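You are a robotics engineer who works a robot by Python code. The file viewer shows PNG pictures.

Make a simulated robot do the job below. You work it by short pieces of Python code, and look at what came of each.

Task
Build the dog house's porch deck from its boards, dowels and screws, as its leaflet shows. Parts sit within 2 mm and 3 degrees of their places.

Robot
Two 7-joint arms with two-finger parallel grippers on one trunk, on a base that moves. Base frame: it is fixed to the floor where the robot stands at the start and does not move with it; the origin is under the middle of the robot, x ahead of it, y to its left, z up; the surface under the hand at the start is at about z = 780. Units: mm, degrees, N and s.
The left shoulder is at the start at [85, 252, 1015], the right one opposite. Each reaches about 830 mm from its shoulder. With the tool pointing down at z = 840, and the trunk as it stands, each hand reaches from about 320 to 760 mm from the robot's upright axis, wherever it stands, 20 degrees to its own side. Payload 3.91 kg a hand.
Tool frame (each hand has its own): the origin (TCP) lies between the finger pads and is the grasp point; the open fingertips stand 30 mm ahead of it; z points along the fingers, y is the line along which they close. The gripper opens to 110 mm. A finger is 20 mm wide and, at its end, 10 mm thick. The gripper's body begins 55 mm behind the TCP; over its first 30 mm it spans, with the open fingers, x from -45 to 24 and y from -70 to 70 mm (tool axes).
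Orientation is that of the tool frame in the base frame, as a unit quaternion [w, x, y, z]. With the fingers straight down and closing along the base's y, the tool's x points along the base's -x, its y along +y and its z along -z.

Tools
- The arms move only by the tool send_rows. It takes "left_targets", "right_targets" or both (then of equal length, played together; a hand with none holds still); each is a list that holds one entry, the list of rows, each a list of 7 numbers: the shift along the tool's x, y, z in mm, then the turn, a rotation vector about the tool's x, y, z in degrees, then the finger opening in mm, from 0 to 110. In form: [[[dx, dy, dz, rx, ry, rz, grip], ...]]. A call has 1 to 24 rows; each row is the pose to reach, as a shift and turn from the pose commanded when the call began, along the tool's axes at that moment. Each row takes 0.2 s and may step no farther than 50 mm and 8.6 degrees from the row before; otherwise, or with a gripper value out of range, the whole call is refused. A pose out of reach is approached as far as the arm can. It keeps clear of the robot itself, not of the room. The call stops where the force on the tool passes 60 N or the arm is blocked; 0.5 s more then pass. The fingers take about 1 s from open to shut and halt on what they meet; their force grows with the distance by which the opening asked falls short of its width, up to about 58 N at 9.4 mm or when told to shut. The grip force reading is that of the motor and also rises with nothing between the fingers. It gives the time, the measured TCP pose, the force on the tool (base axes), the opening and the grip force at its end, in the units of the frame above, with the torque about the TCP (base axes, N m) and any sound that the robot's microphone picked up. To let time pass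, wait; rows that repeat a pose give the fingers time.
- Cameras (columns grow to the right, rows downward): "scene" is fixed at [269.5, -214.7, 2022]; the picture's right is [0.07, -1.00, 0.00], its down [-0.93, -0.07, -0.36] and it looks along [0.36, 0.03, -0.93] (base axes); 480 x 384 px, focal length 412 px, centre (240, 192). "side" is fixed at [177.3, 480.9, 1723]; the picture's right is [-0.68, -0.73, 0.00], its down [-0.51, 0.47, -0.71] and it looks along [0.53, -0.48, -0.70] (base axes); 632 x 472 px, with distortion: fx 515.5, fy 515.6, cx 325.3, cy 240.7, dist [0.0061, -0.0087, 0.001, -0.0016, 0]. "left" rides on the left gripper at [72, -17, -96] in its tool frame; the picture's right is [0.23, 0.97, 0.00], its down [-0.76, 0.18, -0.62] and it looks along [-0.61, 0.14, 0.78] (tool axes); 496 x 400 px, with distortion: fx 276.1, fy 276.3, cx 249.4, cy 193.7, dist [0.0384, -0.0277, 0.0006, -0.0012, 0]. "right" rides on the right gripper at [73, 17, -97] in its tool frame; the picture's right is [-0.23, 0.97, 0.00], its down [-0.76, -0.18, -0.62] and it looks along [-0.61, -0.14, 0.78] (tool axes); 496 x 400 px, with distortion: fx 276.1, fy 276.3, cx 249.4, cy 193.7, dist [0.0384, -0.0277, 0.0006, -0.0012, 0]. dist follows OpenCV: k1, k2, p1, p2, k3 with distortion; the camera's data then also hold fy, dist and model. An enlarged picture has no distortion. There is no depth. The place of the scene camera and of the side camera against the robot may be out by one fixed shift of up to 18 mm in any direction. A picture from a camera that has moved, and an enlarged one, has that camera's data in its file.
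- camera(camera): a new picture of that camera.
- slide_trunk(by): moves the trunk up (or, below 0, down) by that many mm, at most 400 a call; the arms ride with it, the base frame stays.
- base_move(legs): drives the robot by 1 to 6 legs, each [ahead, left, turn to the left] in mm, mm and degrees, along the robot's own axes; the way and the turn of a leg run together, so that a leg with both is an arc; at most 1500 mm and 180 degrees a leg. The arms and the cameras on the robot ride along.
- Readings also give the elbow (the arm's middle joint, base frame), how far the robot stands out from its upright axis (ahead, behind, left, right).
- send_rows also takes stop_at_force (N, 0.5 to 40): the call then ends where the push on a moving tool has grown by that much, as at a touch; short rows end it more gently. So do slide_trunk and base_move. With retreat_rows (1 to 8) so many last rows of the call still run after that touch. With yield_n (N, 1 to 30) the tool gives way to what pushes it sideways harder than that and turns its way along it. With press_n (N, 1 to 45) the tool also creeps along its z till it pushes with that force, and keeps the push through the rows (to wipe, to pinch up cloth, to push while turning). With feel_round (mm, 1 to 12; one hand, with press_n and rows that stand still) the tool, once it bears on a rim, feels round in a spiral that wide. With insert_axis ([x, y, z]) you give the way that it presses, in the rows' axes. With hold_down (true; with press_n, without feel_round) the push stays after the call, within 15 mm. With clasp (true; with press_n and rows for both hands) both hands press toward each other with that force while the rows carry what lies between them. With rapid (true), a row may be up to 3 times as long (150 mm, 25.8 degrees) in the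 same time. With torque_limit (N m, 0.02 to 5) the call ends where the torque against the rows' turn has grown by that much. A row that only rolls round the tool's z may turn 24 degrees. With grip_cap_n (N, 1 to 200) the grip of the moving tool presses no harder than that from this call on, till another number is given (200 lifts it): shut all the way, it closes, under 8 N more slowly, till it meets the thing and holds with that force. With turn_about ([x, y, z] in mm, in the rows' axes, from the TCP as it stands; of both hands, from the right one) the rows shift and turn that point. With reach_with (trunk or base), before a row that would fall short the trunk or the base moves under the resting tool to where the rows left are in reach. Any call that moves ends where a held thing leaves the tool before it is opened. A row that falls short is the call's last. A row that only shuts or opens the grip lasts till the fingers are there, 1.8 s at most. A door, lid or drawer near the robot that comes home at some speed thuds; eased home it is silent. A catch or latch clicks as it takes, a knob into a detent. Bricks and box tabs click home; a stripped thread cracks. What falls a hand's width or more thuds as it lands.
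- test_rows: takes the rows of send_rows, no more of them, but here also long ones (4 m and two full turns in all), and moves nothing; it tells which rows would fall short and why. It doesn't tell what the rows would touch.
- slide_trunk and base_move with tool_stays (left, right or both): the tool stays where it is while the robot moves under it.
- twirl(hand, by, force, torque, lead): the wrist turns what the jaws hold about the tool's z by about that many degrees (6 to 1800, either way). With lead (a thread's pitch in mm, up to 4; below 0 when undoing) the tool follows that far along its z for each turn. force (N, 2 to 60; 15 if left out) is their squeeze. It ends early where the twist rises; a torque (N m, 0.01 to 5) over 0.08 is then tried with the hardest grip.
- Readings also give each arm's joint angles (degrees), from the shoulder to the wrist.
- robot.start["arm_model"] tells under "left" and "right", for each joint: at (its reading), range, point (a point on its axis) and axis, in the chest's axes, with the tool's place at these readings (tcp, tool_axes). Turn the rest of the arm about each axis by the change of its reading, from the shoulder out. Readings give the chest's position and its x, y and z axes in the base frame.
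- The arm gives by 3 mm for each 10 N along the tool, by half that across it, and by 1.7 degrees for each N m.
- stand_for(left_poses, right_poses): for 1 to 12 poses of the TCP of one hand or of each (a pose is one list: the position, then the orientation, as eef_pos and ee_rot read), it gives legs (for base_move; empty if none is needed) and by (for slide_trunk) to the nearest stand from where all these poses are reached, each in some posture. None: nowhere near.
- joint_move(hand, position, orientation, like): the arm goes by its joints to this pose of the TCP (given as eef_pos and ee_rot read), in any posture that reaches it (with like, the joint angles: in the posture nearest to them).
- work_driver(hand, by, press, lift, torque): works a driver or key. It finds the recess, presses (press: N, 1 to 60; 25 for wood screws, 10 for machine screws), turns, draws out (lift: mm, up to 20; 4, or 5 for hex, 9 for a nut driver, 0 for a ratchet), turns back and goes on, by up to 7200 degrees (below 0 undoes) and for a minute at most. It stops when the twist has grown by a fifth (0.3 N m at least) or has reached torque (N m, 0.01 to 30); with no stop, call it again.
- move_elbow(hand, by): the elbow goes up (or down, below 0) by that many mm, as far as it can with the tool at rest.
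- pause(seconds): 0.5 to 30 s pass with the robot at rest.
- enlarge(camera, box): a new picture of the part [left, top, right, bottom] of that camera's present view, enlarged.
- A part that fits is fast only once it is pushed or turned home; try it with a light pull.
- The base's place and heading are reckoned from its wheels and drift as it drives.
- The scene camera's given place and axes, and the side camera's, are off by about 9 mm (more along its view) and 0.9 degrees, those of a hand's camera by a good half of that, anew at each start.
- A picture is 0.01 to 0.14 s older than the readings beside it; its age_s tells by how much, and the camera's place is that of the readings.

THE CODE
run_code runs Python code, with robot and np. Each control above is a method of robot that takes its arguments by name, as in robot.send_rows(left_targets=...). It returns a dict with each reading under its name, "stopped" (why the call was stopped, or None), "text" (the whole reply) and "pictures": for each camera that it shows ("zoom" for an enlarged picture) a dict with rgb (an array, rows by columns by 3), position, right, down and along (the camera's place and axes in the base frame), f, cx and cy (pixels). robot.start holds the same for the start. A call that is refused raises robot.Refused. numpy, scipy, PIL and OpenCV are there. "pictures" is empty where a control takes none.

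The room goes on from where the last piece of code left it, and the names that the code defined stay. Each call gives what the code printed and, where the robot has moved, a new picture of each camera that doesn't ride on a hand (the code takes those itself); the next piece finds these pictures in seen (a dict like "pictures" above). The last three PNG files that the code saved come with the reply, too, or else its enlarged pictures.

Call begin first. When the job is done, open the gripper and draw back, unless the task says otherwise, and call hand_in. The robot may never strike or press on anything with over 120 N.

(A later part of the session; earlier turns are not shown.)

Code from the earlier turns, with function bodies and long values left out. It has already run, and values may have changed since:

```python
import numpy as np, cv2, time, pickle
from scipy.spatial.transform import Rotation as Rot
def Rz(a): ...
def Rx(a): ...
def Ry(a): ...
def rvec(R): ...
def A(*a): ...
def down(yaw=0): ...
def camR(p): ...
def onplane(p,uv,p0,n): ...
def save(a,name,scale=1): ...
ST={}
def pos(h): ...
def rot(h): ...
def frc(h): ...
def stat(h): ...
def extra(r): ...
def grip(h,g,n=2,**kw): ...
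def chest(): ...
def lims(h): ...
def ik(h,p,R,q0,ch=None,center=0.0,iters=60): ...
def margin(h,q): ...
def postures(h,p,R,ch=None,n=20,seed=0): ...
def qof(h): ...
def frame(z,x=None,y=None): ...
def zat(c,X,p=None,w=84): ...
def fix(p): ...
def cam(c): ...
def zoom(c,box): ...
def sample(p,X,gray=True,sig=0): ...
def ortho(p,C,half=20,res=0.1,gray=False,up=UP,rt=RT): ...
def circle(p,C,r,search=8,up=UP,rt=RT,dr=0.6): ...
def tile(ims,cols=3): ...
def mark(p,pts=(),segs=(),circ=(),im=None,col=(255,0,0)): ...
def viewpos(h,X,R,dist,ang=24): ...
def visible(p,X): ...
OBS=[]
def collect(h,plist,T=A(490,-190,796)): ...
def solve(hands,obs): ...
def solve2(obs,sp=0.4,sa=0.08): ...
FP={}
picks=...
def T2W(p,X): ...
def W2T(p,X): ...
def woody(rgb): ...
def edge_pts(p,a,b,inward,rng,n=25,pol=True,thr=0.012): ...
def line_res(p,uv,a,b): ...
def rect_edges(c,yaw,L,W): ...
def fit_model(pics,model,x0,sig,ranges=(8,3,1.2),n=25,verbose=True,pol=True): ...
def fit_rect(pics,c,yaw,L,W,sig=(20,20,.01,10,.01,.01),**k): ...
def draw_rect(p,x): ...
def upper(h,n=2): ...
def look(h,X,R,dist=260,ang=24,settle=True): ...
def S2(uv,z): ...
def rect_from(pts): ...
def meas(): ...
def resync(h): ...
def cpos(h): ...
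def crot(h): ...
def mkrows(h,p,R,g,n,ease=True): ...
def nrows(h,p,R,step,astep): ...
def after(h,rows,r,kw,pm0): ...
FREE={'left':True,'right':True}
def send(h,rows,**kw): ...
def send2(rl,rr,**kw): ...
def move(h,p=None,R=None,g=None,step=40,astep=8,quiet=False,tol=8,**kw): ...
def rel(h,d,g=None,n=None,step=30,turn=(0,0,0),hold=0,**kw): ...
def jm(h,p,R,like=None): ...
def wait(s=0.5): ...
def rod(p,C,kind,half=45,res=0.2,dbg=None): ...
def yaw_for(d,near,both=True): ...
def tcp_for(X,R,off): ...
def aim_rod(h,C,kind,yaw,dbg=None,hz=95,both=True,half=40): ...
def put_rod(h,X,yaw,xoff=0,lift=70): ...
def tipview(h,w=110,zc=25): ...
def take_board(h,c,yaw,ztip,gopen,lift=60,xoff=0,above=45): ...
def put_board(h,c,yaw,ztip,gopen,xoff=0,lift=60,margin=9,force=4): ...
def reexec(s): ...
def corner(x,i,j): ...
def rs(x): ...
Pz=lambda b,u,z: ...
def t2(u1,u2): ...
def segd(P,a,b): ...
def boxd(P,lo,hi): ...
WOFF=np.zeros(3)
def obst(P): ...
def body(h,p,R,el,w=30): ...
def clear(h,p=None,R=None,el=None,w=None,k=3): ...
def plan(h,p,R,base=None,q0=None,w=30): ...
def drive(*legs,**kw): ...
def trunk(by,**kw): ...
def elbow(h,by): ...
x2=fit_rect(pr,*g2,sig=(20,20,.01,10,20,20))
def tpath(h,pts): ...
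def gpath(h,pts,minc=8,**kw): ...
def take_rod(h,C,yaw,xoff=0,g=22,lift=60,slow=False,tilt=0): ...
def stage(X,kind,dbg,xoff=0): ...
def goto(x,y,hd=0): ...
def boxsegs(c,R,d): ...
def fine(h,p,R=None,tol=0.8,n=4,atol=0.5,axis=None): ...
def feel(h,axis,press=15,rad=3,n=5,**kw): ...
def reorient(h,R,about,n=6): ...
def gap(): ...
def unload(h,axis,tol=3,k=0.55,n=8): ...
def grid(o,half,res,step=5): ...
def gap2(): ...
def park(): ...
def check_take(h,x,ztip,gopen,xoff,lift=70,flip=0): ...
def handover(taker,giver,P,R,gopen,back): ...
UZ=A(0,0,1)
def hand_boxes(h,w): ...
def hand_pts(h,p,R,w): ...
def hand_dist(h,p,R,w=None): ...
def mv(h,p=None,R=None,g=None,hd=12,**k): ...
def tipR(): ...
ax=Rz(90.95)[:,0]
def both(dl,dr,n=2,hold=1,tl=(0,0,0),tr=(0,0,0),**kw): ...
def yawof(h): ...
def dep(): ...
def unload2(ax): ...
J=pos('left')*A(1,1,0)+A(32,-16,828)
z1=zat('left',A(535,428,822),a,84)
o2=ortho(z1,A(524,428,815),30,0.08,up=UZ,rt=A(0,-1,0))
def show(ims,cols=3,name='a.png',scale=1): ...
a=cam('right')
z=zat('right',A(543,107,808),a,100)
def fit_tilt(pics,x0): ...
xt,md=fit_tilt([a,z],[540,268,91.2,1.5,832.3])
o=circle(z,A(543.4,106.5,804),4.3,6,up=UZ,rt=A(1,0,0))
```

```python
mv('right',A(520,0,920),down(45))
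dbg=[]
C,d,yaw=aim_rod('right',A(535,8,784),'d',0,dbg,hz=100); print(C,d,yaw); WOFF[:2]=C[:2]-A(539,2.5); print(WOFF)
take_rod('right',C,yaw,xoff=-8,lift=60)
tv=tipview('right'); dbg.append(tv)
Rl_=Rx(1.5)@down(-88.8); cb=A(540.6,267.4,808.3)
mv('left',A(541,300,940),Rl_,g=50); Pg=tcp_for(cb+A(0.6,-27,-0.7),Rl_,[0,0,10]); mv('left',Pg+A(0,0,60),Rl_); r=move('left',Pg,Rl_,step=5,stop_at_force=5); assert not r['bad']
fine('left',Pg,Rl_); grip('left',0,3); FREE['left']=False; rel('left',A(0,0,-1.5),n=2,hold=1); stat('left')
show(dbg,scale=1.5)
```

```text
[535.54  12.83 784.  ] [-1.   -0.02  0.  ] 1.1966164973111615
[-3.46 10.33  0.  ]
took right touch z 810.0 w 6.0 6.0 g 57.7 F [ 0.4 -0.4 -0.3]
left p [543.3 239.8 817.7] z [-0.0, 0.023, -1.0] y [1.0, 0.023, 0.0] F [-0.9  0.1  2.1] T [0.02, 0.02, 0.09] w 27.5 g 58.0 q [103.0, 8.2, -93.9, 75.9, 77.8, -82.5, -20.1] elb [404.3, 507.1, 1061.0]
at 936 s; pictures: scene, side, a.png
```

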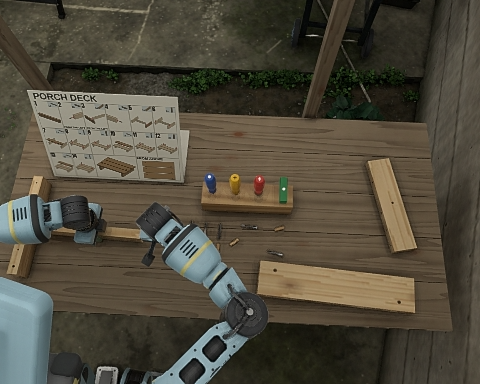

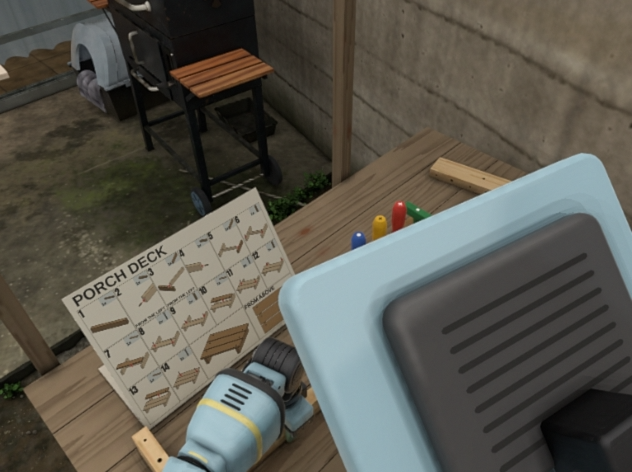

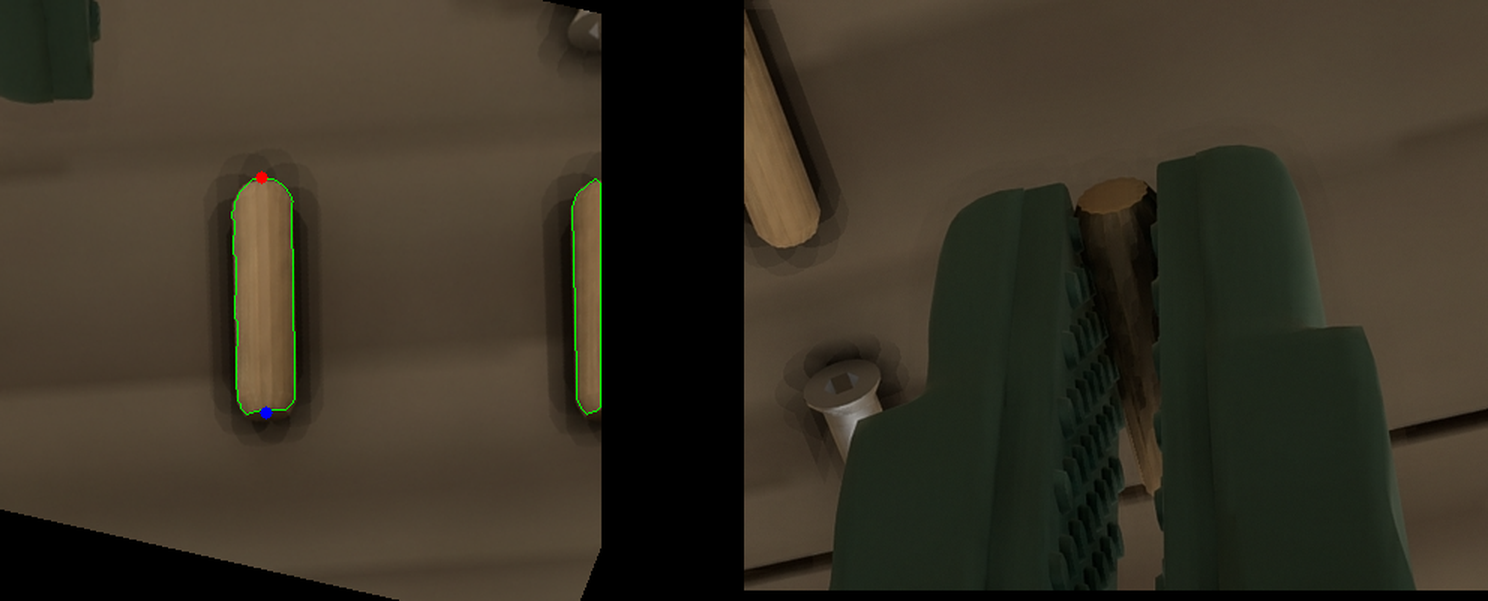

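```python
E=W2T(tv,onplane(tv,A(369,195)/1.5,T2W(tv,[0,0,26.5]),tv['tR'][:,2])); print('rear end',E)
Rr_=Rx(1.5)@down(91.2); ax=-Rr_[:,0]; TIP=A(E[0]-30,-1.6,26.6); H=A(543.8,106.5,804.3)
mv('right',H-Rr_@TIP+A(-38,-10,50),Rr_); mv('right',H-Rr_@TIP+A(-38,-8,0),Rr_,step=15); wait()
z=zat('right',H,None,100); o=circle(z,H,4.2,5,up=UZ,rt=A(1,0,0)); print(o)
H=A(o[0][0],106.5,804.3)
mv('right',H-Rr_@TIP-ax*6,Rr_,step=10); FREE['right']=False
mv('right',H-Rr_@TIP-ax*3,Rr_,step=2); print(fine('right',H-Rr_@TIP-ax*3,Rr_,tol=0.6,n=8,axis=ax))
pL0=pos('left')
def dep(): return (pos('right')+rot('right')@TIP-H-(pos('left')-pL0))@ax
for i in range(7):
    r=rel('right',ax*1.5,n=2,hold=1); print(round(dep(),1),pos('right')+rot('right')@TIP-H,frc('right'),frc('left'))
    if abs(frc('right')[1])>6: break
show([mark(z,circ=[(o[0],o[1],UZ,A(1,0,0))]),tipview('right',110,35)],scale=1.3)
```

```text
rear end [ 8.19 -0.09 26.5 ]
(array([547.87, 106.5 , 804.66]), np.float64(4.110227462096026), 0.06577231045222988, np.float64(0.7222222222222222))
[-0.01 -0.63  0.04]
-1.1 [ 0.4  -1.05 -1.5 ] [-0.7  0.   0.1] [ 0.2 -0.2  3.3]
0.8 [1.3  0.85 0.3 ] [ 0.1 -0.2  1.3] [-0.2 -0.1  3.2]
1.5 [ 1.5   1.55 -0.8 ] [-0.3  0.1 -0.2] [0.1 0.5 2.8]
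2.3 [-0.03  2.35 -1.  ] [ 1.2 -1.5  1.5] [0.  1.1 2.4]
1.6 [-0.03  3.02  0.46] [ 0.5 -2.6  3.3] [-0.2 -0.5  2.7]
2.0 [ 1.21  3.48 -0.37] [ 0.  -3.2  4.9] [0.2 1.4 3.6]
4.3 [ 1.04  5.84 -0.5 ] [ 0.3 -6.8  5.1] [-0.3  1.   3.4]
at 950 s; pictures: scene, side, a.png
```

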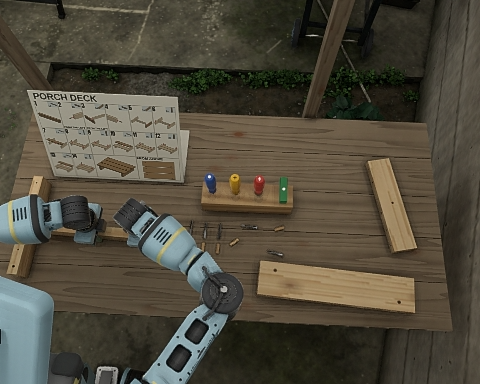

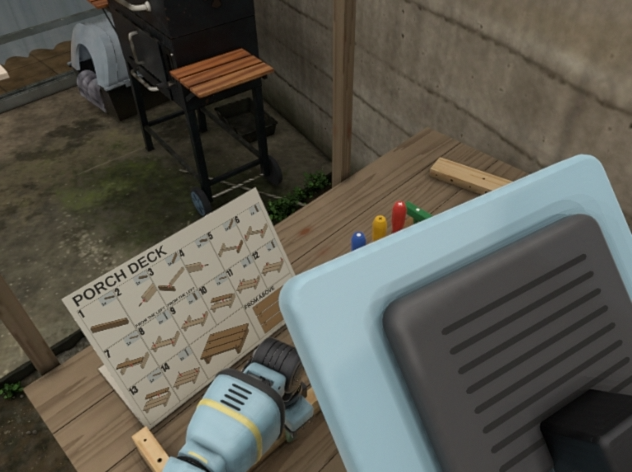

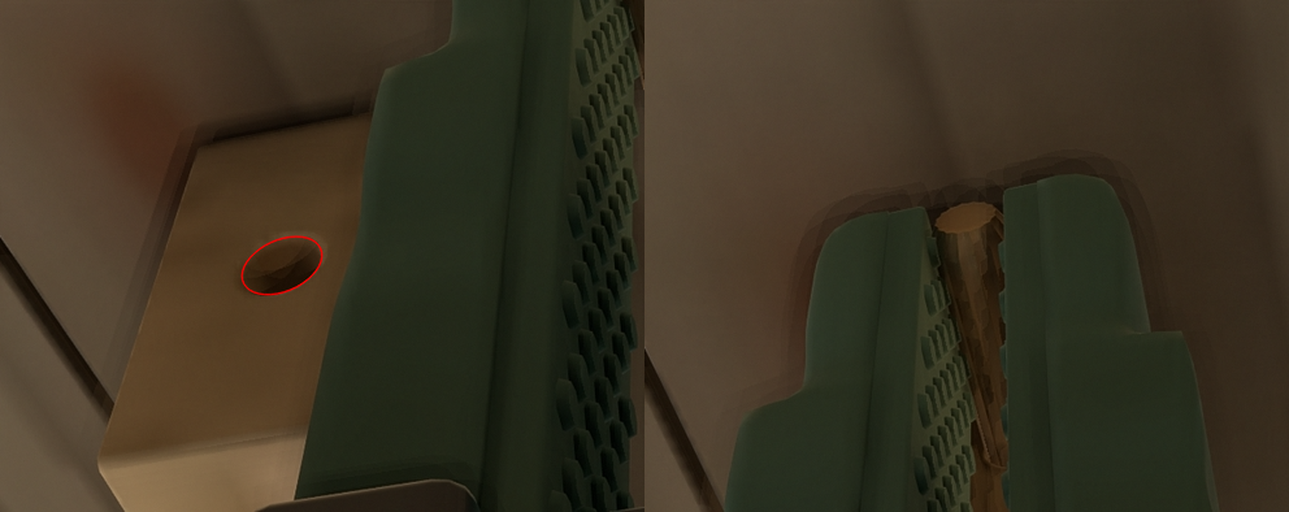

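```python
MOUNT={}
for h in('left','right'):
    ps=[o[2] for o in OBS if o[0]==h]
    MOUNT[h]=(np.mean([p['tR'].T@(p['raw'][0]-p['tp']) for p in ps],0),Rot.from_matrix([p['tR'].T@p['raw'][1] for p in ps]).mean().as_matrix())
    print(h,MOUNT[h][0],np.std([p['tR'].T@(p['raw'][0]-p['tp']) for p in ps],0))
def _tool(p,c):
    p['hand']=c; fix(p)
    if c in MOUNT:
        o,R=p['raw']; p['tR']=R@MOUNT[c][1].T; p['tp']=o-p['tR']@MOUNT[c][0]
    return p
def cam(c): return _tool(robot.camera(camera=c)['pictures'][c],c)
def zoom(c,box): return _tool(robot.enlarge(camera=c,box=[float(b) for b in box])['pictures']['zoom'],c)
_tool(tv,'right'); print(W2T(tv,onplane(tv,A(369,195)/1.5,T2W(tv,[0,0,26.5]),tv['tR'][:,2])))
for i in range(10):
    f=frc('right'); lat=f-ax*(f@ax); lat=np.where(np.abs(lat)>2,lat,0)*A(0.15,0,0.2)
    r=both(-ax*1.3,ax*1.3+np.clip(lat,-1,1)); print(round(dep(),1),frc('right'),frc('left'))
    if abs(frc('right')[1])>22 or dep()>10: break
```

```text
left [ 72.12 -16.31 -96.01] [1.41 1.01 0.68]
right [ 73.27  17.09 -97.4 ] [0.59 0.98 0.86]
[ 9.48  0.15 26.5 ]
4.5 [ 0.  -6.6  2.8] [-1.6  3.   3.5]
4.6 [ 3.6 -6.2 -0.4] [-5.2  6.3  4.8]
4.9 [ 1.  -9.2  0.6] [-3.9 11.   5.1]
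6.1 [  0.9 -11.3   1.8] [-2.1 13.4  4.4]
6.9 [  2.7 -14.3   1.2] [-4.8 16.1  6.4]
7.5 [ -0.8 -15.7   1.2] [-2.7 18.4  5.3]
9.9 [  0.7 -17.7   1.6] [-4.4 20.7  6. ]
11.2 [  0.8 -19.4   0.7] [-4.5 21.9  6.8]
at 955 s; pictures: scene, side
```

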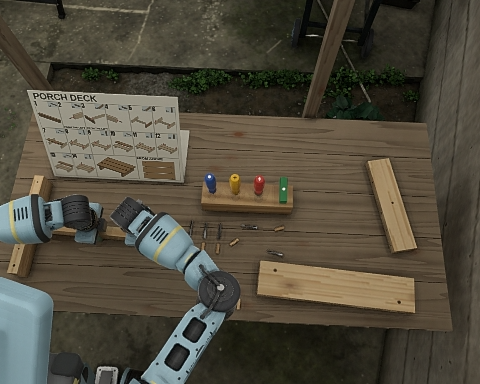

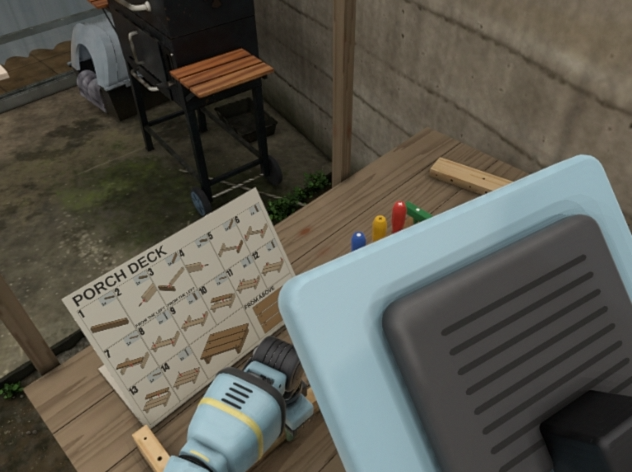

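```python
def unload2(ax,pusher='right'):
    for i in range(10):
        f=(frc('left')@ax-frc('right')@ax)/2
        if abs(f)<3: break
        d=np.clip(f*0.3,-4,4); both(ax*d,-ax*d)
    print('unloaded',frc('left'),frc('right'))
unload2(ax); grip('right',30,2); rel('right',-ax*20+A(0,0,5),n=3); FREE['right']=True
for i in range(4):
    rel('right',A(0,-3,3),n=1); wait(); r=robot.camera(camera='right'); p=r['pictures']['right']
    if i==0: print(r.keys())
    print(rot('right').T@(p['position']-pos('right')),rvec(rot('right').T@camR(p)@MOUNT['right'][1].T), r.get('right_eef_pos'),pos('right'))
for k in [('right',100,-1),('left',100,-1)]:
    z,wm=FP[k]; print(k,z['tR'].T@(z['raw'][0]-z['tp']))
```

```text
unloaded [1.4 2.8 3.6] [ 0.9 -2.5 -1.2]
dict_keys(['stopped', 'text', 'taken', 'pictures'])
[ 73.22  19.37 -97.7 ] [-0.19 -0.06  0.06] None [549.3  71.9 839.3]
[ 72.09  17.92 -97.23] [0.08 0.14 0.06] None [547.9  67.7 842.2]
[ 74.09  18.45 -96.69] [0.14 0.13 0.15] None [548.3  64.6 845.7]
[ 72.68  17.68 -96.77] [ 0.02  0.07 -0.17] None [548.1  60.  848.8]
('right', 100, -1) [ 72.45  15.04 -97.35]
('left', 100, -1) [ 71.95 -18.26 -94.96]
at 963 s; pictures: scene, side
```

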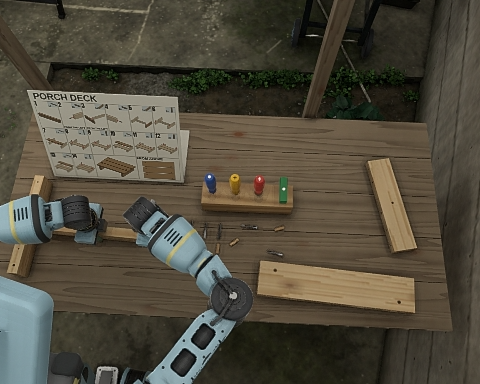

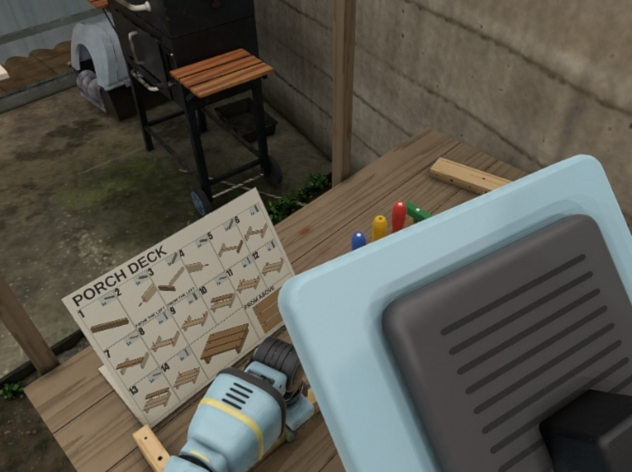

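```python
MOUNT['right']=(A(73.1,17.2,-97.2),MOUNT['right'][1]); MOUNT['left']=(A(72.1,-16.7,-96.0),MOUNT['left'][1])
for h in('right','left'):
    out=[]
    for k,us in picks.items():
        if k[0]!=h: continue
        z,wm=FP[k]; _tool(z,h)
        for j,u in enumerate(us):
            X=W2T(z,onplane(z,u,T2W(z,[0,0,30]),z['tR'][:,2])); out.append([X[0]-(10 if j==0 else -10),X[1]-k[2]*(wm/2+0.95)])
    print(h,np.mean(out,0),np.std(out,0))
YOFF=0.
Rr_=Rx(1.5)@down(91.2)
look('right',H+A(0,-8,6),down(91.2)@Ry(5),200,ang=14); z1=zat('right',H+A(0,-5,0),None,110)
show([grid(ortho(z1,H,25,0.08)*1.5,25,0.08)]); print(H)
```

```text
right [-0.17  0.2 ] [0.4 0.2]
left [-0.13 -0.09] [0.25 0.42]
Traceback (most recent call last):
  File "code86", line 13, in <module>
    look('right',H+A(0,-8,6),down(91.2)@Ry(5),200,ang=14); z1=zat('right',H+A(0,-5,0),None,110)
    ~~~~^^^^^^^^^^^^^^^^^^^^^^^^^^^^^^^^^^^^^^^^^^^^^^^^^
RuntimeError: hands too near: -11
at 963 s; pictures: none, as the robot has not moved
```

```python
look('right',H+A(0,-8,6),Rx(3)@down(91.2),200,ang=20); z1=zat('right',H+A(0,-5,0),None,110)
show([grid(ortho(z1,H,25,0.08)*1.5,25,0.08),z1]); print(H,pos('right'))
```

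```text
[547.87 106.5  804.3 ] [545.5  98.  901.1]
at 964 s; pictures: scene, side, a.png
```

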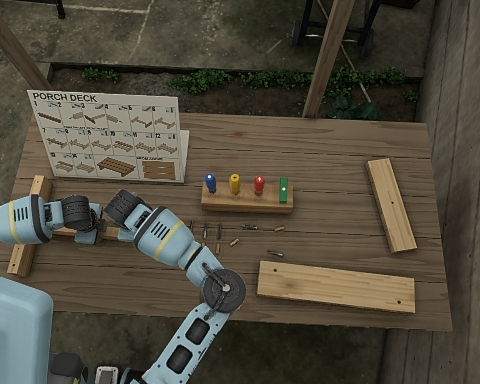

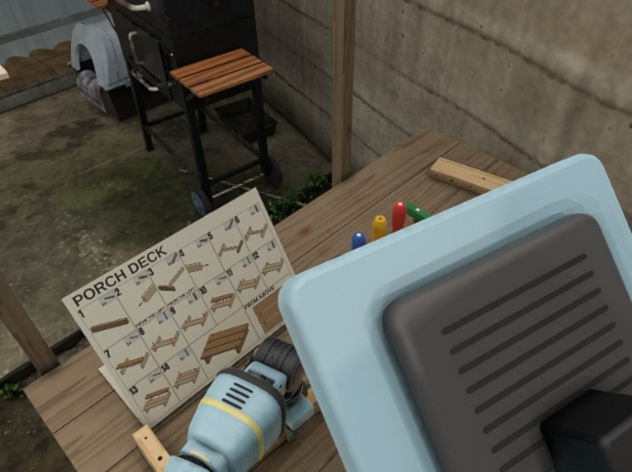

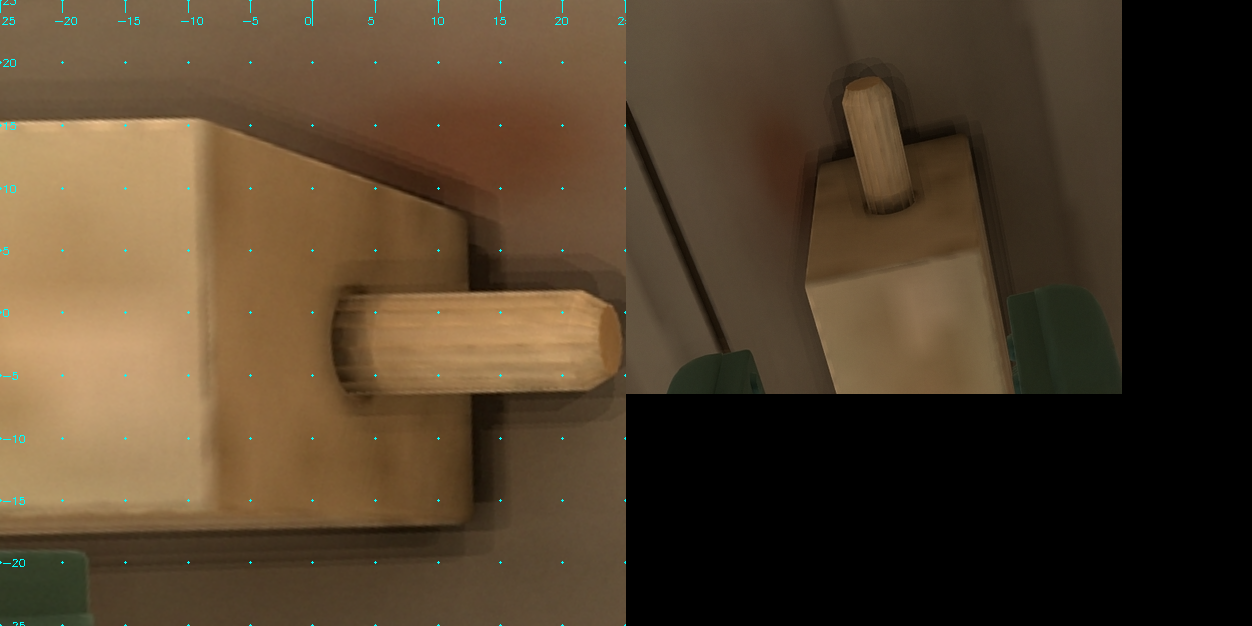

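```python
R=down(91.2); Pp=tcp_for(A(545.6,82.6-4,803.7),R,[-10,0,8.5]); mv('right',Pp+A(0,-4,70),R,g=0); mv('right',Pp,R,step=15); fine('right',Pp,R,axis=A(0,1,0)); FREE['right']=False
pL0=pos('left')
def gap2(): return 103.2+(pos('left')-pL0)[1]-(pos('right')+rot('right')@A(-10,0,8.5))[1]
r=rel('right',A(0,8,0),n=8,stop_at_force=3); print('touch',gap2())
axh=Rz(91.2)[:,0]
for i in range(18):
    s=2.2 if abs(frc('right')[1])<18 else 1.5
    r=both(-axh*s,axh*s); print(round(gap2(),1),frc('right'),frc('left'),extra(r)[130:])
    if abs(frc('right')[1])>42: break
unload2(axh); rel('right',A(0,-8,0),n=2); FREE['right']=True; mv('right',A(545,65,900),down(91),step=20,g=40)
look('right',H+A(0,-8,6),Rx(3)@down(91.2),200,ang=20); z1=zat('right',H+A(0,-5,0),None,110)
show([grid(ortho(z1,H+A(0,-5,0),25,0.08)*1.5,25,0.08),z1])
```

```text
touch 17.614183396994108
17.5 [ 0.9 -7.   1.8] [-1.8  6.2  0.8] 
17.4 [ 1.8 -8.8  2. ] [-0.7  9.9 -0.6] 
17.4 [  1.1 -15.2   3.2] [-2.7 18.   3.1] 
17.0 [ -0.9 -19.7   3.8] [-3.9 22.5  4. ] 
17.3 [  1.2 -22.5   2.9] [-5.2 25.3  3.9] 
16.8 [  1.3 -24.3   3.1] [-5.4 27.7  8.1] 
16.4 [  1.  -25.2   4.2] [-3.8 29.6  5.9] 
15.2 [ -0.2 -27.1   4.4] [-3.6 31.2  4.6] 
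13.3 [ -0.5 -28.9   7.1] [-3.7 34.5  5.1] 
12.6 [  0.1 -32.1   4.6] [-3.7 35.8  6. ] 
10.6 [  0.1 -34.4   5.8] [-3.7 39.9  6.4] 
10.0 [  0.1 -38.1   6.5] [-4.4 43.1  8.7] 
10.4 [  0.8 -42.1   4.3] [-5.9 44.2  9.1] 
unloaded [0.1 0.8 0.3] [ 1.  -2.3  1.7]
at 986 s; pictures: scene, side, a.png
```

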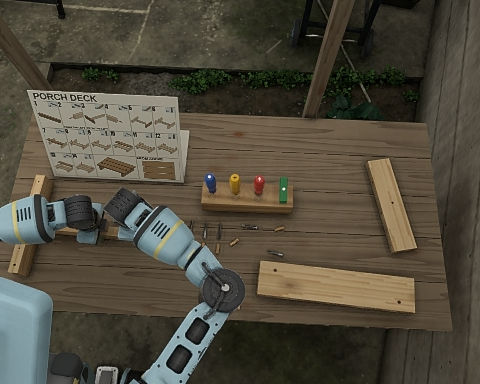

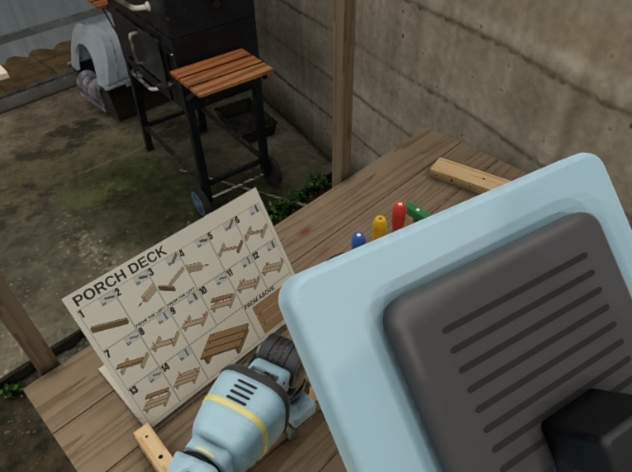

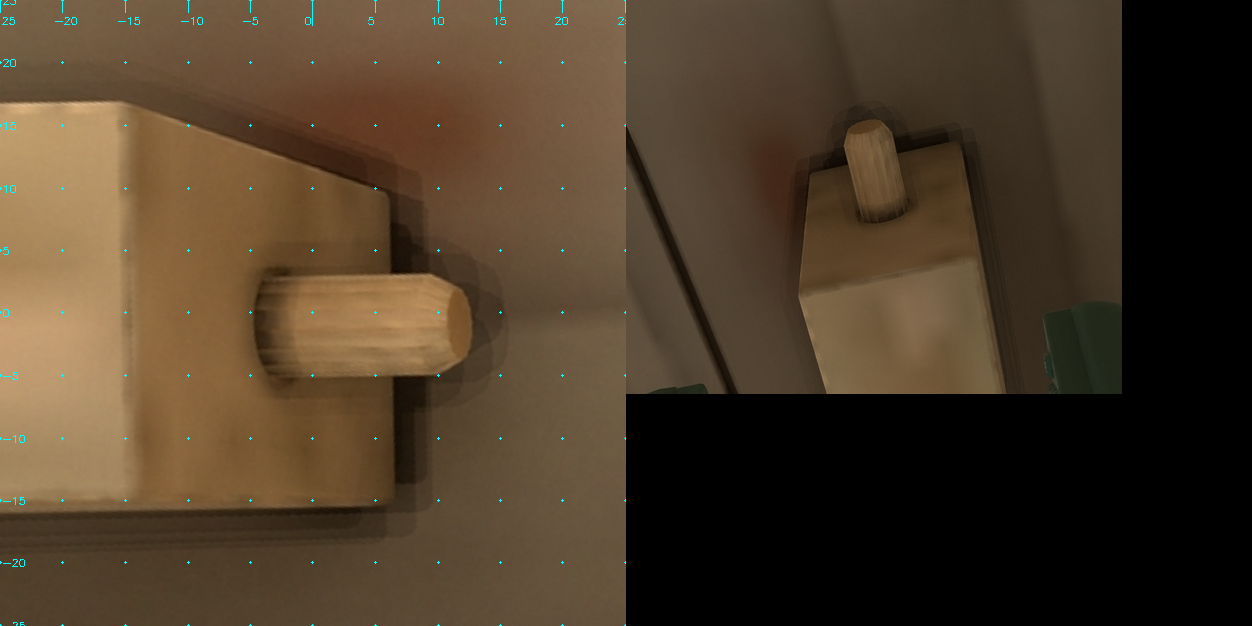

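```python
mv('right',A(520,20,960),down(60))
grip('left',34,2); grip('left',50,1); FREE['left']=True; rel('left',A(0,0,100),step=20)
park(); goto(27,-70); goto(240,-70)
look('right',A(732,-650,808),down(14)@Ry(8),340); print(clear('right'))
pr=upper('right')+upper('right',1)
x2n=fit_rect(pr,x2[:3]+A(3,7,0),x2[3],300,70.6,sig=(20,20,.01,10,.1,.1),ranges=(18,7,3,1.2)); print(x2n-x2)
z=zat('right',x2n[:3],None,100); o=circle(z,x2n[:3]+A(0,-3,0),4.0,6); print(o, Rz(-x2n[3])@(o[0]-x2n[:3]))
show([draw_rect(p,x2n) for p in pr],3,scale=1.2)
```

```text
base [32.2, -68.7, 0.6] stopped None 
base [239.2, -67.6, 0.7] stopped None 
[(196, 'wall', 'elbow'), (299, 'T', 'hand'), (314, 'rack', 'hand')]
fit [ 743.18 -641.96  808.     15.88  300.     70.78] n [24, 55, 24, 0] med 0.06
[10.84 15.18  0.    1.17 -0.57  0.33]
(array([ 743.55, -644.84,  808.  ]), np.float64(3.974287539728957), 0.04208154955359177, np.float64(1.0)) [-0.44 -2.87  0.  ]
at 1004 s; pictures: scene, side, a.png
```

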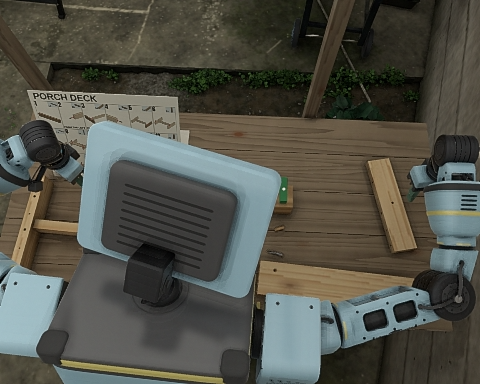

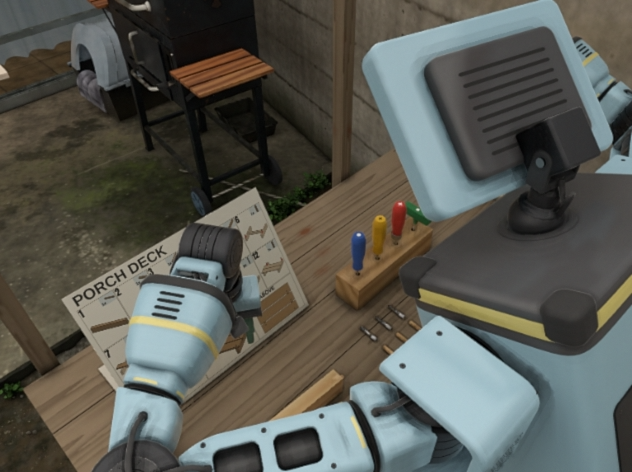

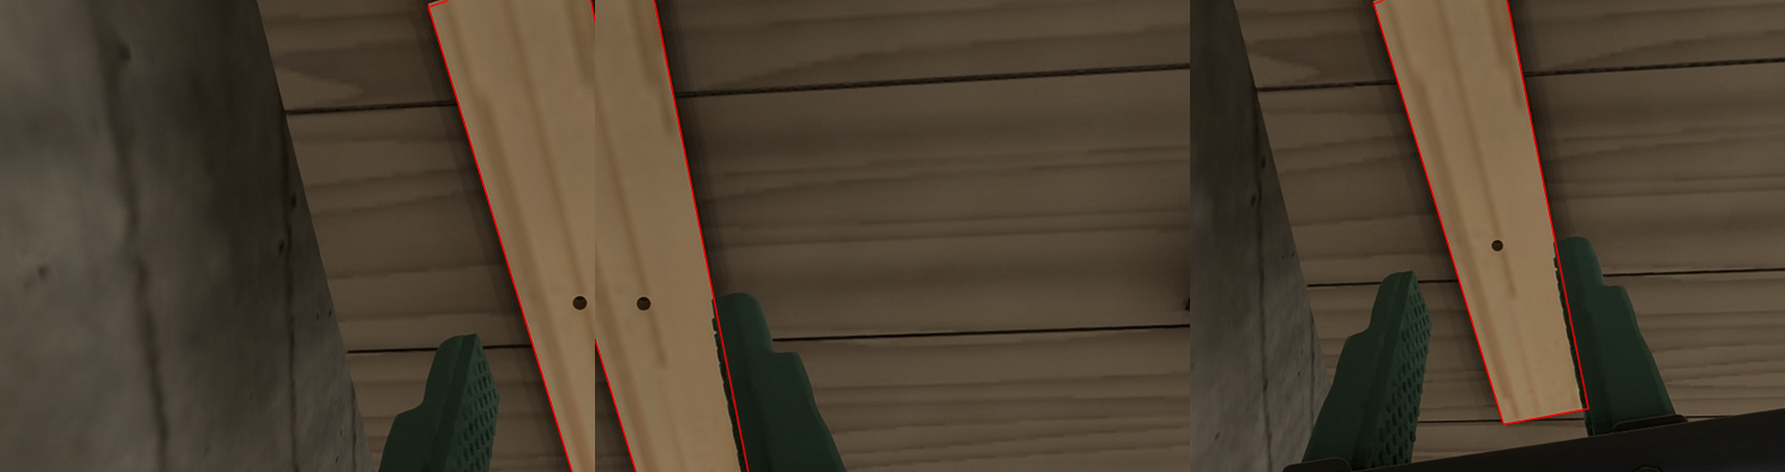

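```python
WOFF[:]=(3,14,0)
im=check_take('right',x2n,784,88,53,lift=90); print(clear('right'))
gpath('right',[(A(740,-540,1000),down(5))],step=25); gpath('right',[(A(650,-470,1020),down(0))],step=25)
goto(27,-68); goto(27,235)
ANG=60; P0=A(570,230,985); Rr=Rx(ANG)@down(0); Rl=Rx(ANG-90)@down(0)
gpath('right',[(A(520,60,1010),down(0)),(P0,Rr)],astep=6); fine('right',P0,Rr); stat('right')
c=pos('right')+rot('right')@A(85,YOFF,20.5); Pl=tcp_for(c,Rl,[0,0,0])
gpath('left',[(A(480,450,1070),down(0)),(Pl-Rl[:,2]*85,Rl)],g=56); wait(); stat('left')
a=cam('left'); u=upper('left',1)[0]
cb=pos('right')+rot('right')@A(53,YOFF,20.5)
show([im]+[mark(p,segs=boxsegs(cb,rot('right'),(300,70.6,28))) for p in(a,u)],scale=1.2)
print(tpath('left',[(A(500,330,990),down(0)),(A(540,300,990),down(-90)),(A(570,250,990),down(-178)),(A(578,65,950),down(-178)),(A(578,65,815),down(-178))]))
```

```text
at [ 796.4 -628.6  887.8] elb [491.7, -594.6, 1085.9] [(234, 'rack', 'hand'), (242, 'wall', 'elbow'), (252, 'T', 'hand')]
fit [ 742.07 -642.65  808.     15.78  300.     70.78] n [13, 14, 25, 0] med 0.13
gripped w 69.3 F [ 0.1 -0.2 -0.4] [ 794.1 -627.8  814.4]
lifted w 69.3 F [-1.  -0.7 -3.1] T [0.04, -0.18, -0.04]
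[(237, 'wall', 'elbow'), (245, 'rack', 'hand'), (251, 'T', 'hand')]
at [ 738.5 -540.1 1001.1] elb [453.1, -619.1, 1118.2] [(210, 'T', 'hand'), (211, 'wall', 'elbow'), (231, 'rack', 'hand')]
at [ 647.5 -470.6 1019.4] elb [403.1, -637.1, 1129.1] [(169, 'T', 'hand'), (183, 'wall', 'elbow'), (189, 'red', 'hand')]
base [28.9, -72.2, 1.6] stopped None 
base [30.3, 235.9, 0.0] stopped None 
at [572.7 232.3 985.5] elb [370.9, -153.3, 1011.9] [(153, 'blue', 'forearm'), (192, 'leaflet', 'hand'), (194, 'yellow', 'forearm')]
right p [568.3 228.9 984.7] z [0.002, 0.867, -0.498] y [0.003, 0.498, 0.867] F [ 0.   0.8 -3.2] T [-0.04, -0.14, 0.0] w 69.3 g 57.6 q [88.6, 29.5, -60.0, 92.6, 103.6, -57.1, 46.9] elb [370.1, -159.5, 1009.7]
at [ 485.   292.7 1046. ] elb [373.0, 667.7, 1133.9] [(311, 'leaflet', 'hand'), (387, 'blue', 'hand'), (404, 'rack', 'hand')]
left p [ 484.7  293.  1045.7] z [0.002, -0.506, -0.863] y [0.001, 0.863, -0.506] F [-0.5  0.3 -0.3] T [-0.02, 0.03, -0.01] w 55.8 g 0.1 q [113.6, 37.8, -74.1, 112.1, 101.2, -74.7, 74.3] elb [373.0, 667.7, 1133.9]
left hand would fall short: row 4, 5 (row 4: the arm would meet the other arm; short by 127.0 mm and 0.0 degrees; no clear posture reaches the last pose from here; it does with the base 71.0 mm ahead and -71.0 to the lef
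at 1035 s; pictures: scene, side, a.png
```

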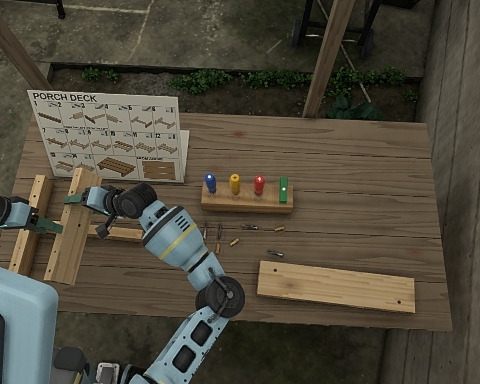

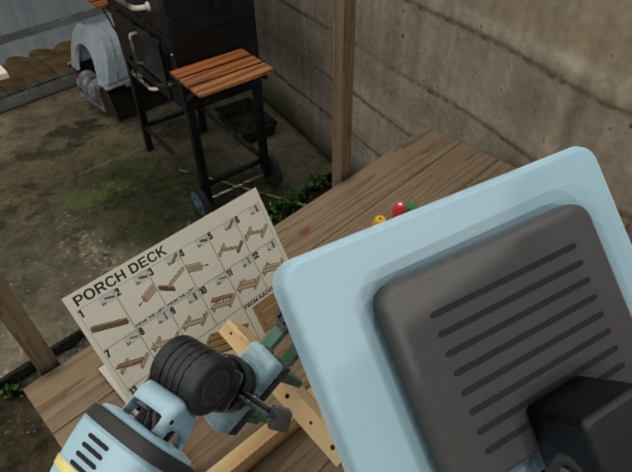

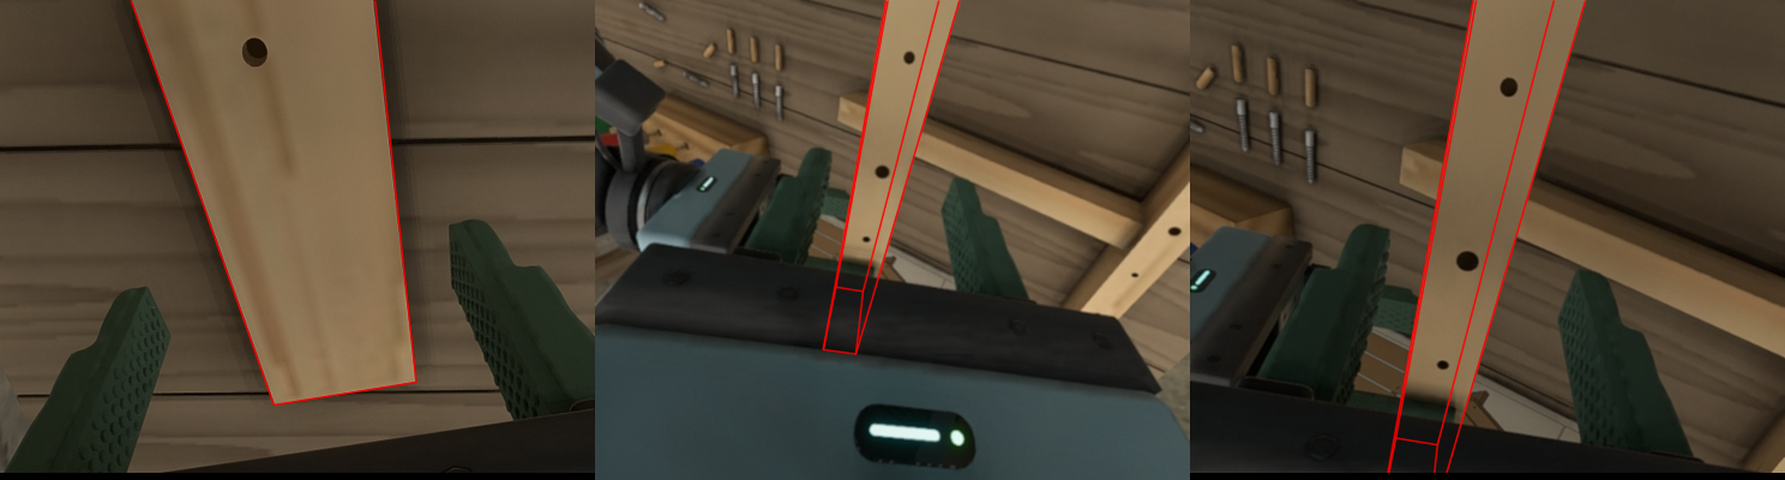

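```python
handover('left','right',Pl,Rl,95,70)
mv('right',A(520,20,1020),Rx(30)@down(0))
mv('left',A(500,400,1000),down(0),astep=5); stat('left')
mv('right',A(520,20,980),down(45))
look('right',A(545,115,805),Rx(10)@down(91),250,ang=20); a=cam('right'); z=zat('right',A(545,110,808),a,100)
xt,md=fit_tilt([a,z],[540,275,92,1.5,832.3])
Ec=A(xt[0],xt[1],804)-Rz(xt[2])[:,0]*162; print(Ec)
o=grid(ortho(z,Ec,25,0.08)*1.5,25,0.08)
mv('right',A(420,-200,1000),down(30))
print(tpath('left',[(A(520,330,1000),down(0)),(A(540,300,1000),down(-90)),(A(570,250,1000),down(-178)),(A(578,75,930),down(-178)),(A(578,75,815),down(-178))]))
show([mark(p,segs=[e[:2] for e in md(xt)]) for p in(a,z)]+[o])
```

```text
left p [484.2 246.9 974.3] z [0.002, -0.497, -0.868] y [0.001, 0.868, -0.497] F [-0.6 -1.   0.2] T [0.0, 0.0, 0.01] w 27.7 g 58.1 q [108.3, 31.4, -80.4, 110.3, 91.6, -68.3, 77.2] elb [392.1, 633.4, 1103.7]
left p [ 499.8  398.8 1000.6] z [-0.002, -0.002, -1.0] y [-0.002, 1.0, -0.002] F [ 0.2 -0.1 -3.1] T [-0.02, 0.07, 0.0] w 27.7 g 58.1 q [121.3, 40.1, -87.1, 110.0, 95.6, -94.2, 70.4] elb [367.5, 677.1, 1165.1]
fit [542.28 269.14  91.45   1.5  832.3 ] n [15, 15, 50] med 0.26
[546.37 107.2  804.  ]
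left hand would fall short: row 4, 5 (row 4: the arm would meet the robot's body; short by 37.0 mm and 0.0 degrees; no clear posture reaches the last pose from here; it does with the base 100.0 mm ahead and 0.0 to the le
at 1056 s; pictures: scene, side, a.png
```

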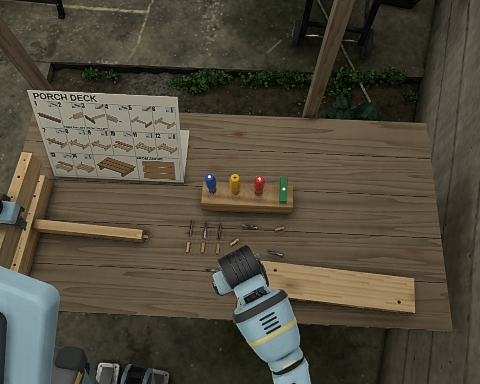

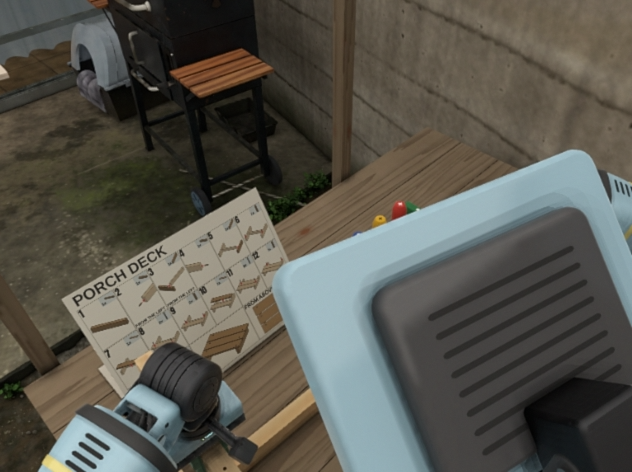

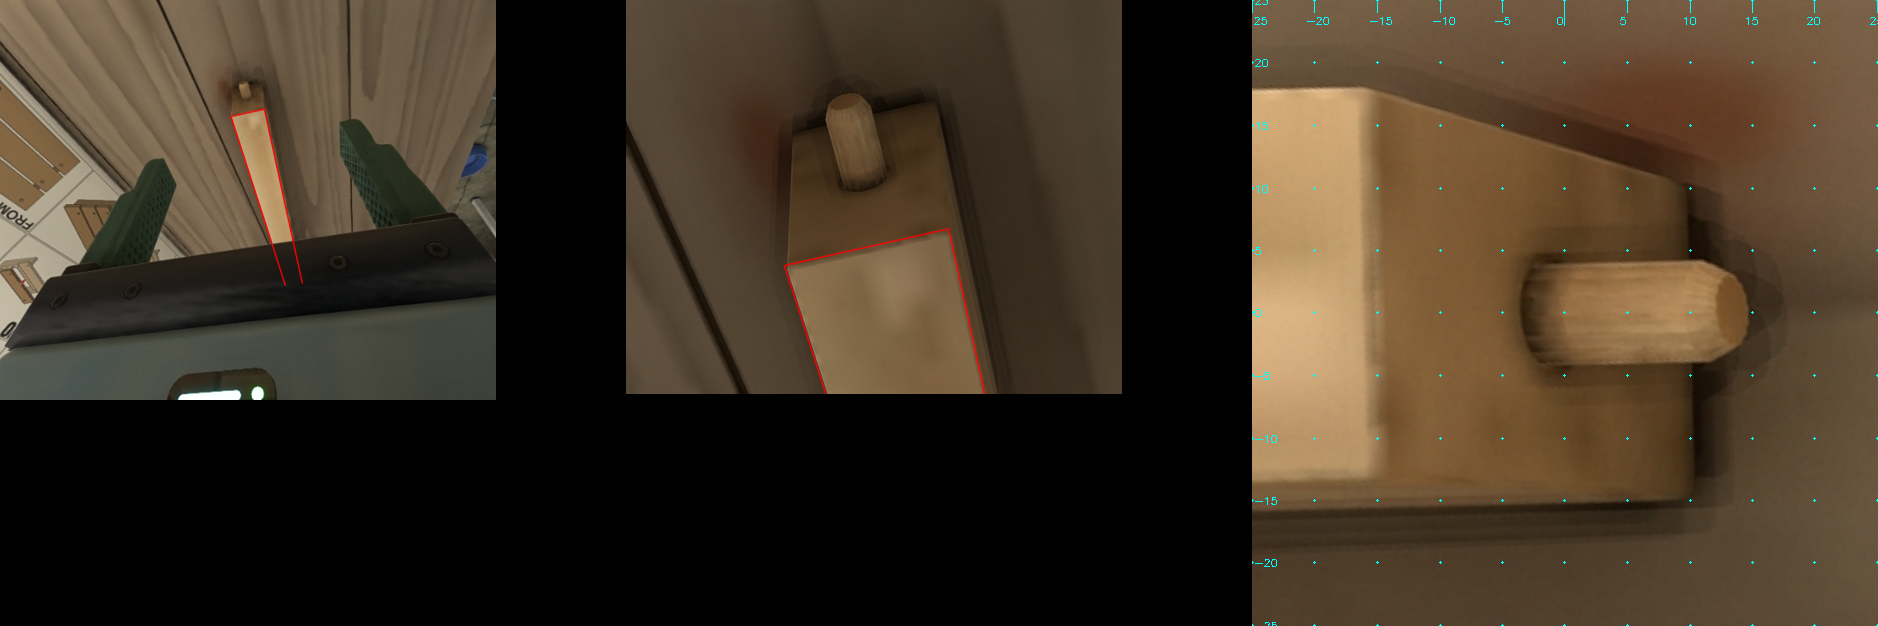

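```python
goto(80,190)
print(tpath('left',[(A(540,300,1000),down(0)),(A(540,300,1000),down(-90)),(A(570,250,1000),down(-178)),(A(578,66,930),down(-178)),(A(578,66,815),down(-178))]))
mv('left',A(530,300,1000),down(0)); mv('left',A(560,280,1000),down(-90),astep=6); mv('left',A(578,250,1000),down(-178.5),astep=6); stat('left')
mv('left',A(578,66,920),down(-178.5),step=25); wait(); stat('left'); print(clear('left'))
a=cam('left')
u=upper('left')
show([mark(p,pts=[A(546.4,93.8,804),A(536,-33,784)]) for p in [a]+u],scale=1.2)
```

```text
base [79.6, 190.7, 0.1] stopped None 
ok
left p [577.5 251.2 999. ] z [0.006, 0.006, -1.0] y [0.028, -1.0, -0.006] F [-0.6 -1.  -2.6] T [-0.02, -0.07, -0.04] w 27.7 g 57.8 q [118.1, 21.7, -83.4, 95.8, 91.8, -97.2, -104.0] elb [467.8, 535.7, 1148.7]
left p [576.5  67.1 918.7] z [0.0, -0.002, -1.0] y [0.02, -1.0, 0.002] F [-0.1 -0.3 -2.8] T [0.01, -0.1, 0.0] w 27.7 g 58.1 q [112.8, -9.1, -89.2, 66.2, 85.8, -89.6, -103.4] elb [467.0, 356.1, 1111.4]
[(111, 'blue', 'hand'), (141, 'rack', 'hand'), (168, 'yellow', 'hand')]
at 1070 s; pictures: scene, side, a.png
```

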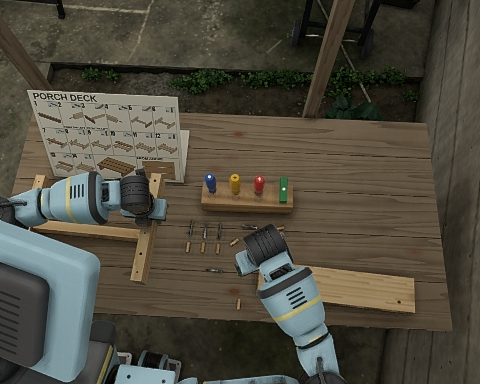

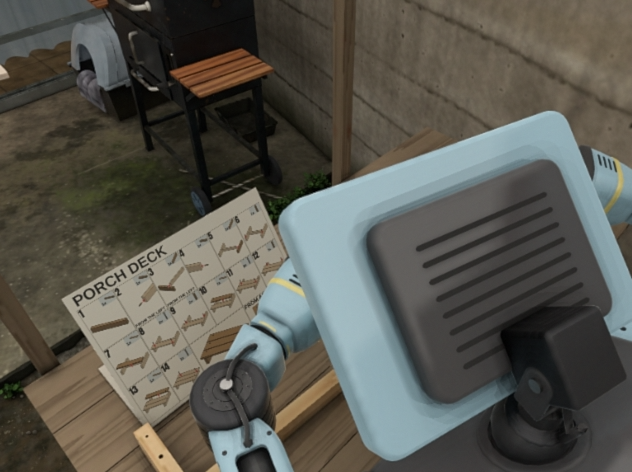

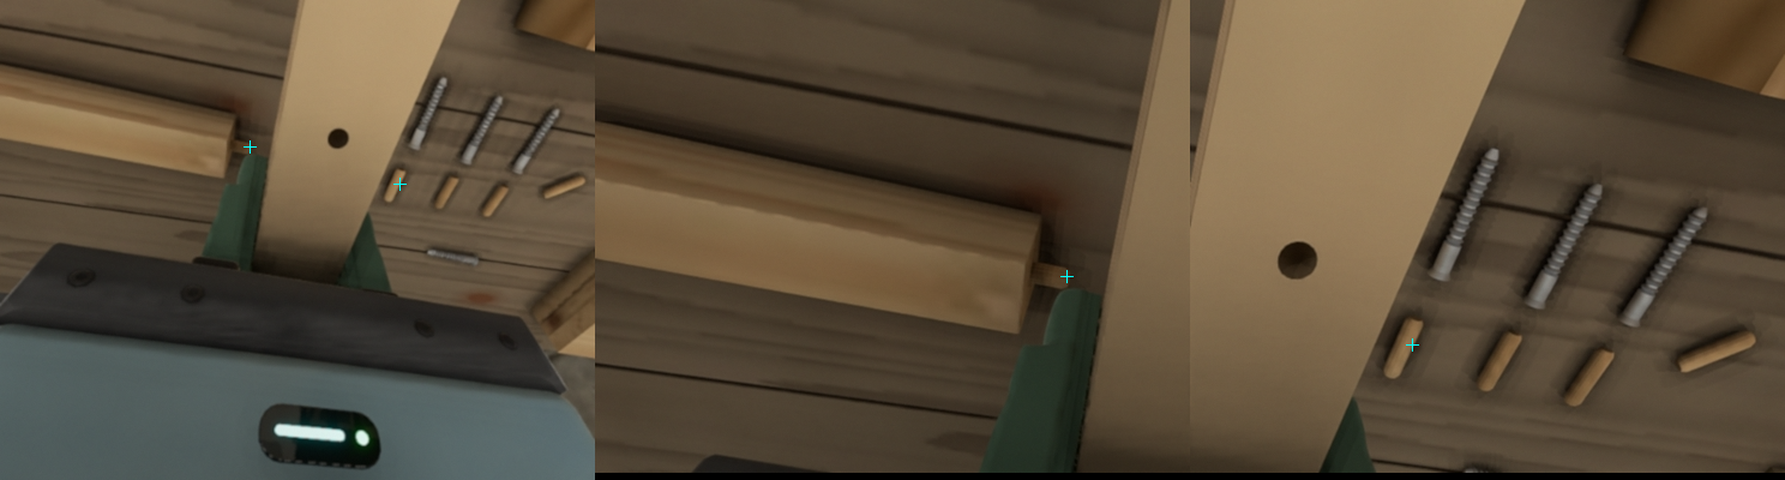

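```python
put_board('left',A(547,66,0),-178.55,785.3,44,xoff=-32,lift=100)
mv('left',A(560,200,960),down(-90))
R=Rx(-20)@down(-88.6); look('left',A(547,82,822),R,240,ang=24); stat('left')
a=cam('left'); z=zat('left',A(547,82,820),a,90); u=upper('left')
xf=fit_rect(u+[a],A(547,66,850.6),1.45,300,28,sig=(20,20,.01,5,.01,.01),ranges=(5,2,1))
o=circle(z,A(xf[0],xf[1]+14,812.4),4,6,up=UZ,rt=Rz(xf[3])[:,0]); print(o)
xt2,md=fit_tilt([a,z]+u,xt)
show([draw_rect(a,xf),mark(z,circ=[(o[0],o[1],UZ,A(1,0,0))],segs=[e[:2] for e in md(xt2)])]+[draw_rect(p,xf) for p in u],2,scale=1.4)
```

```text
set down True [578.5  67.9 815.5] [ 0.3 -0.5 -3.4]
left p [542.1 146.6 928.9] z [0.002, -0.337, -0.941] y [1.0, 0.026, -0.007] F [-0.2  0.   0.6] T [0.03, -0.01, 0.01] w 43.7 g 0.0 q [104.3, 17.1, -80.1, 99.9, 82.3, -78.5, -7.4] elb [469.4, 507.7, 1072.1]
fit [547.15  67.74 849.84   1.32 300.    28.  ] n [44, 38, 50, 50] med 0.1
(array([547.17,  81.74, 812.23]), np.float64(3.924036650151655), 0.047340597538581324, np.float64(0.9027777777777778))
fit [538.71 270.16  91.9    1.5  832.3 ] n [16, 12, 94] med 0.04
at 1084 s; pictures: scene, side, a.png
```

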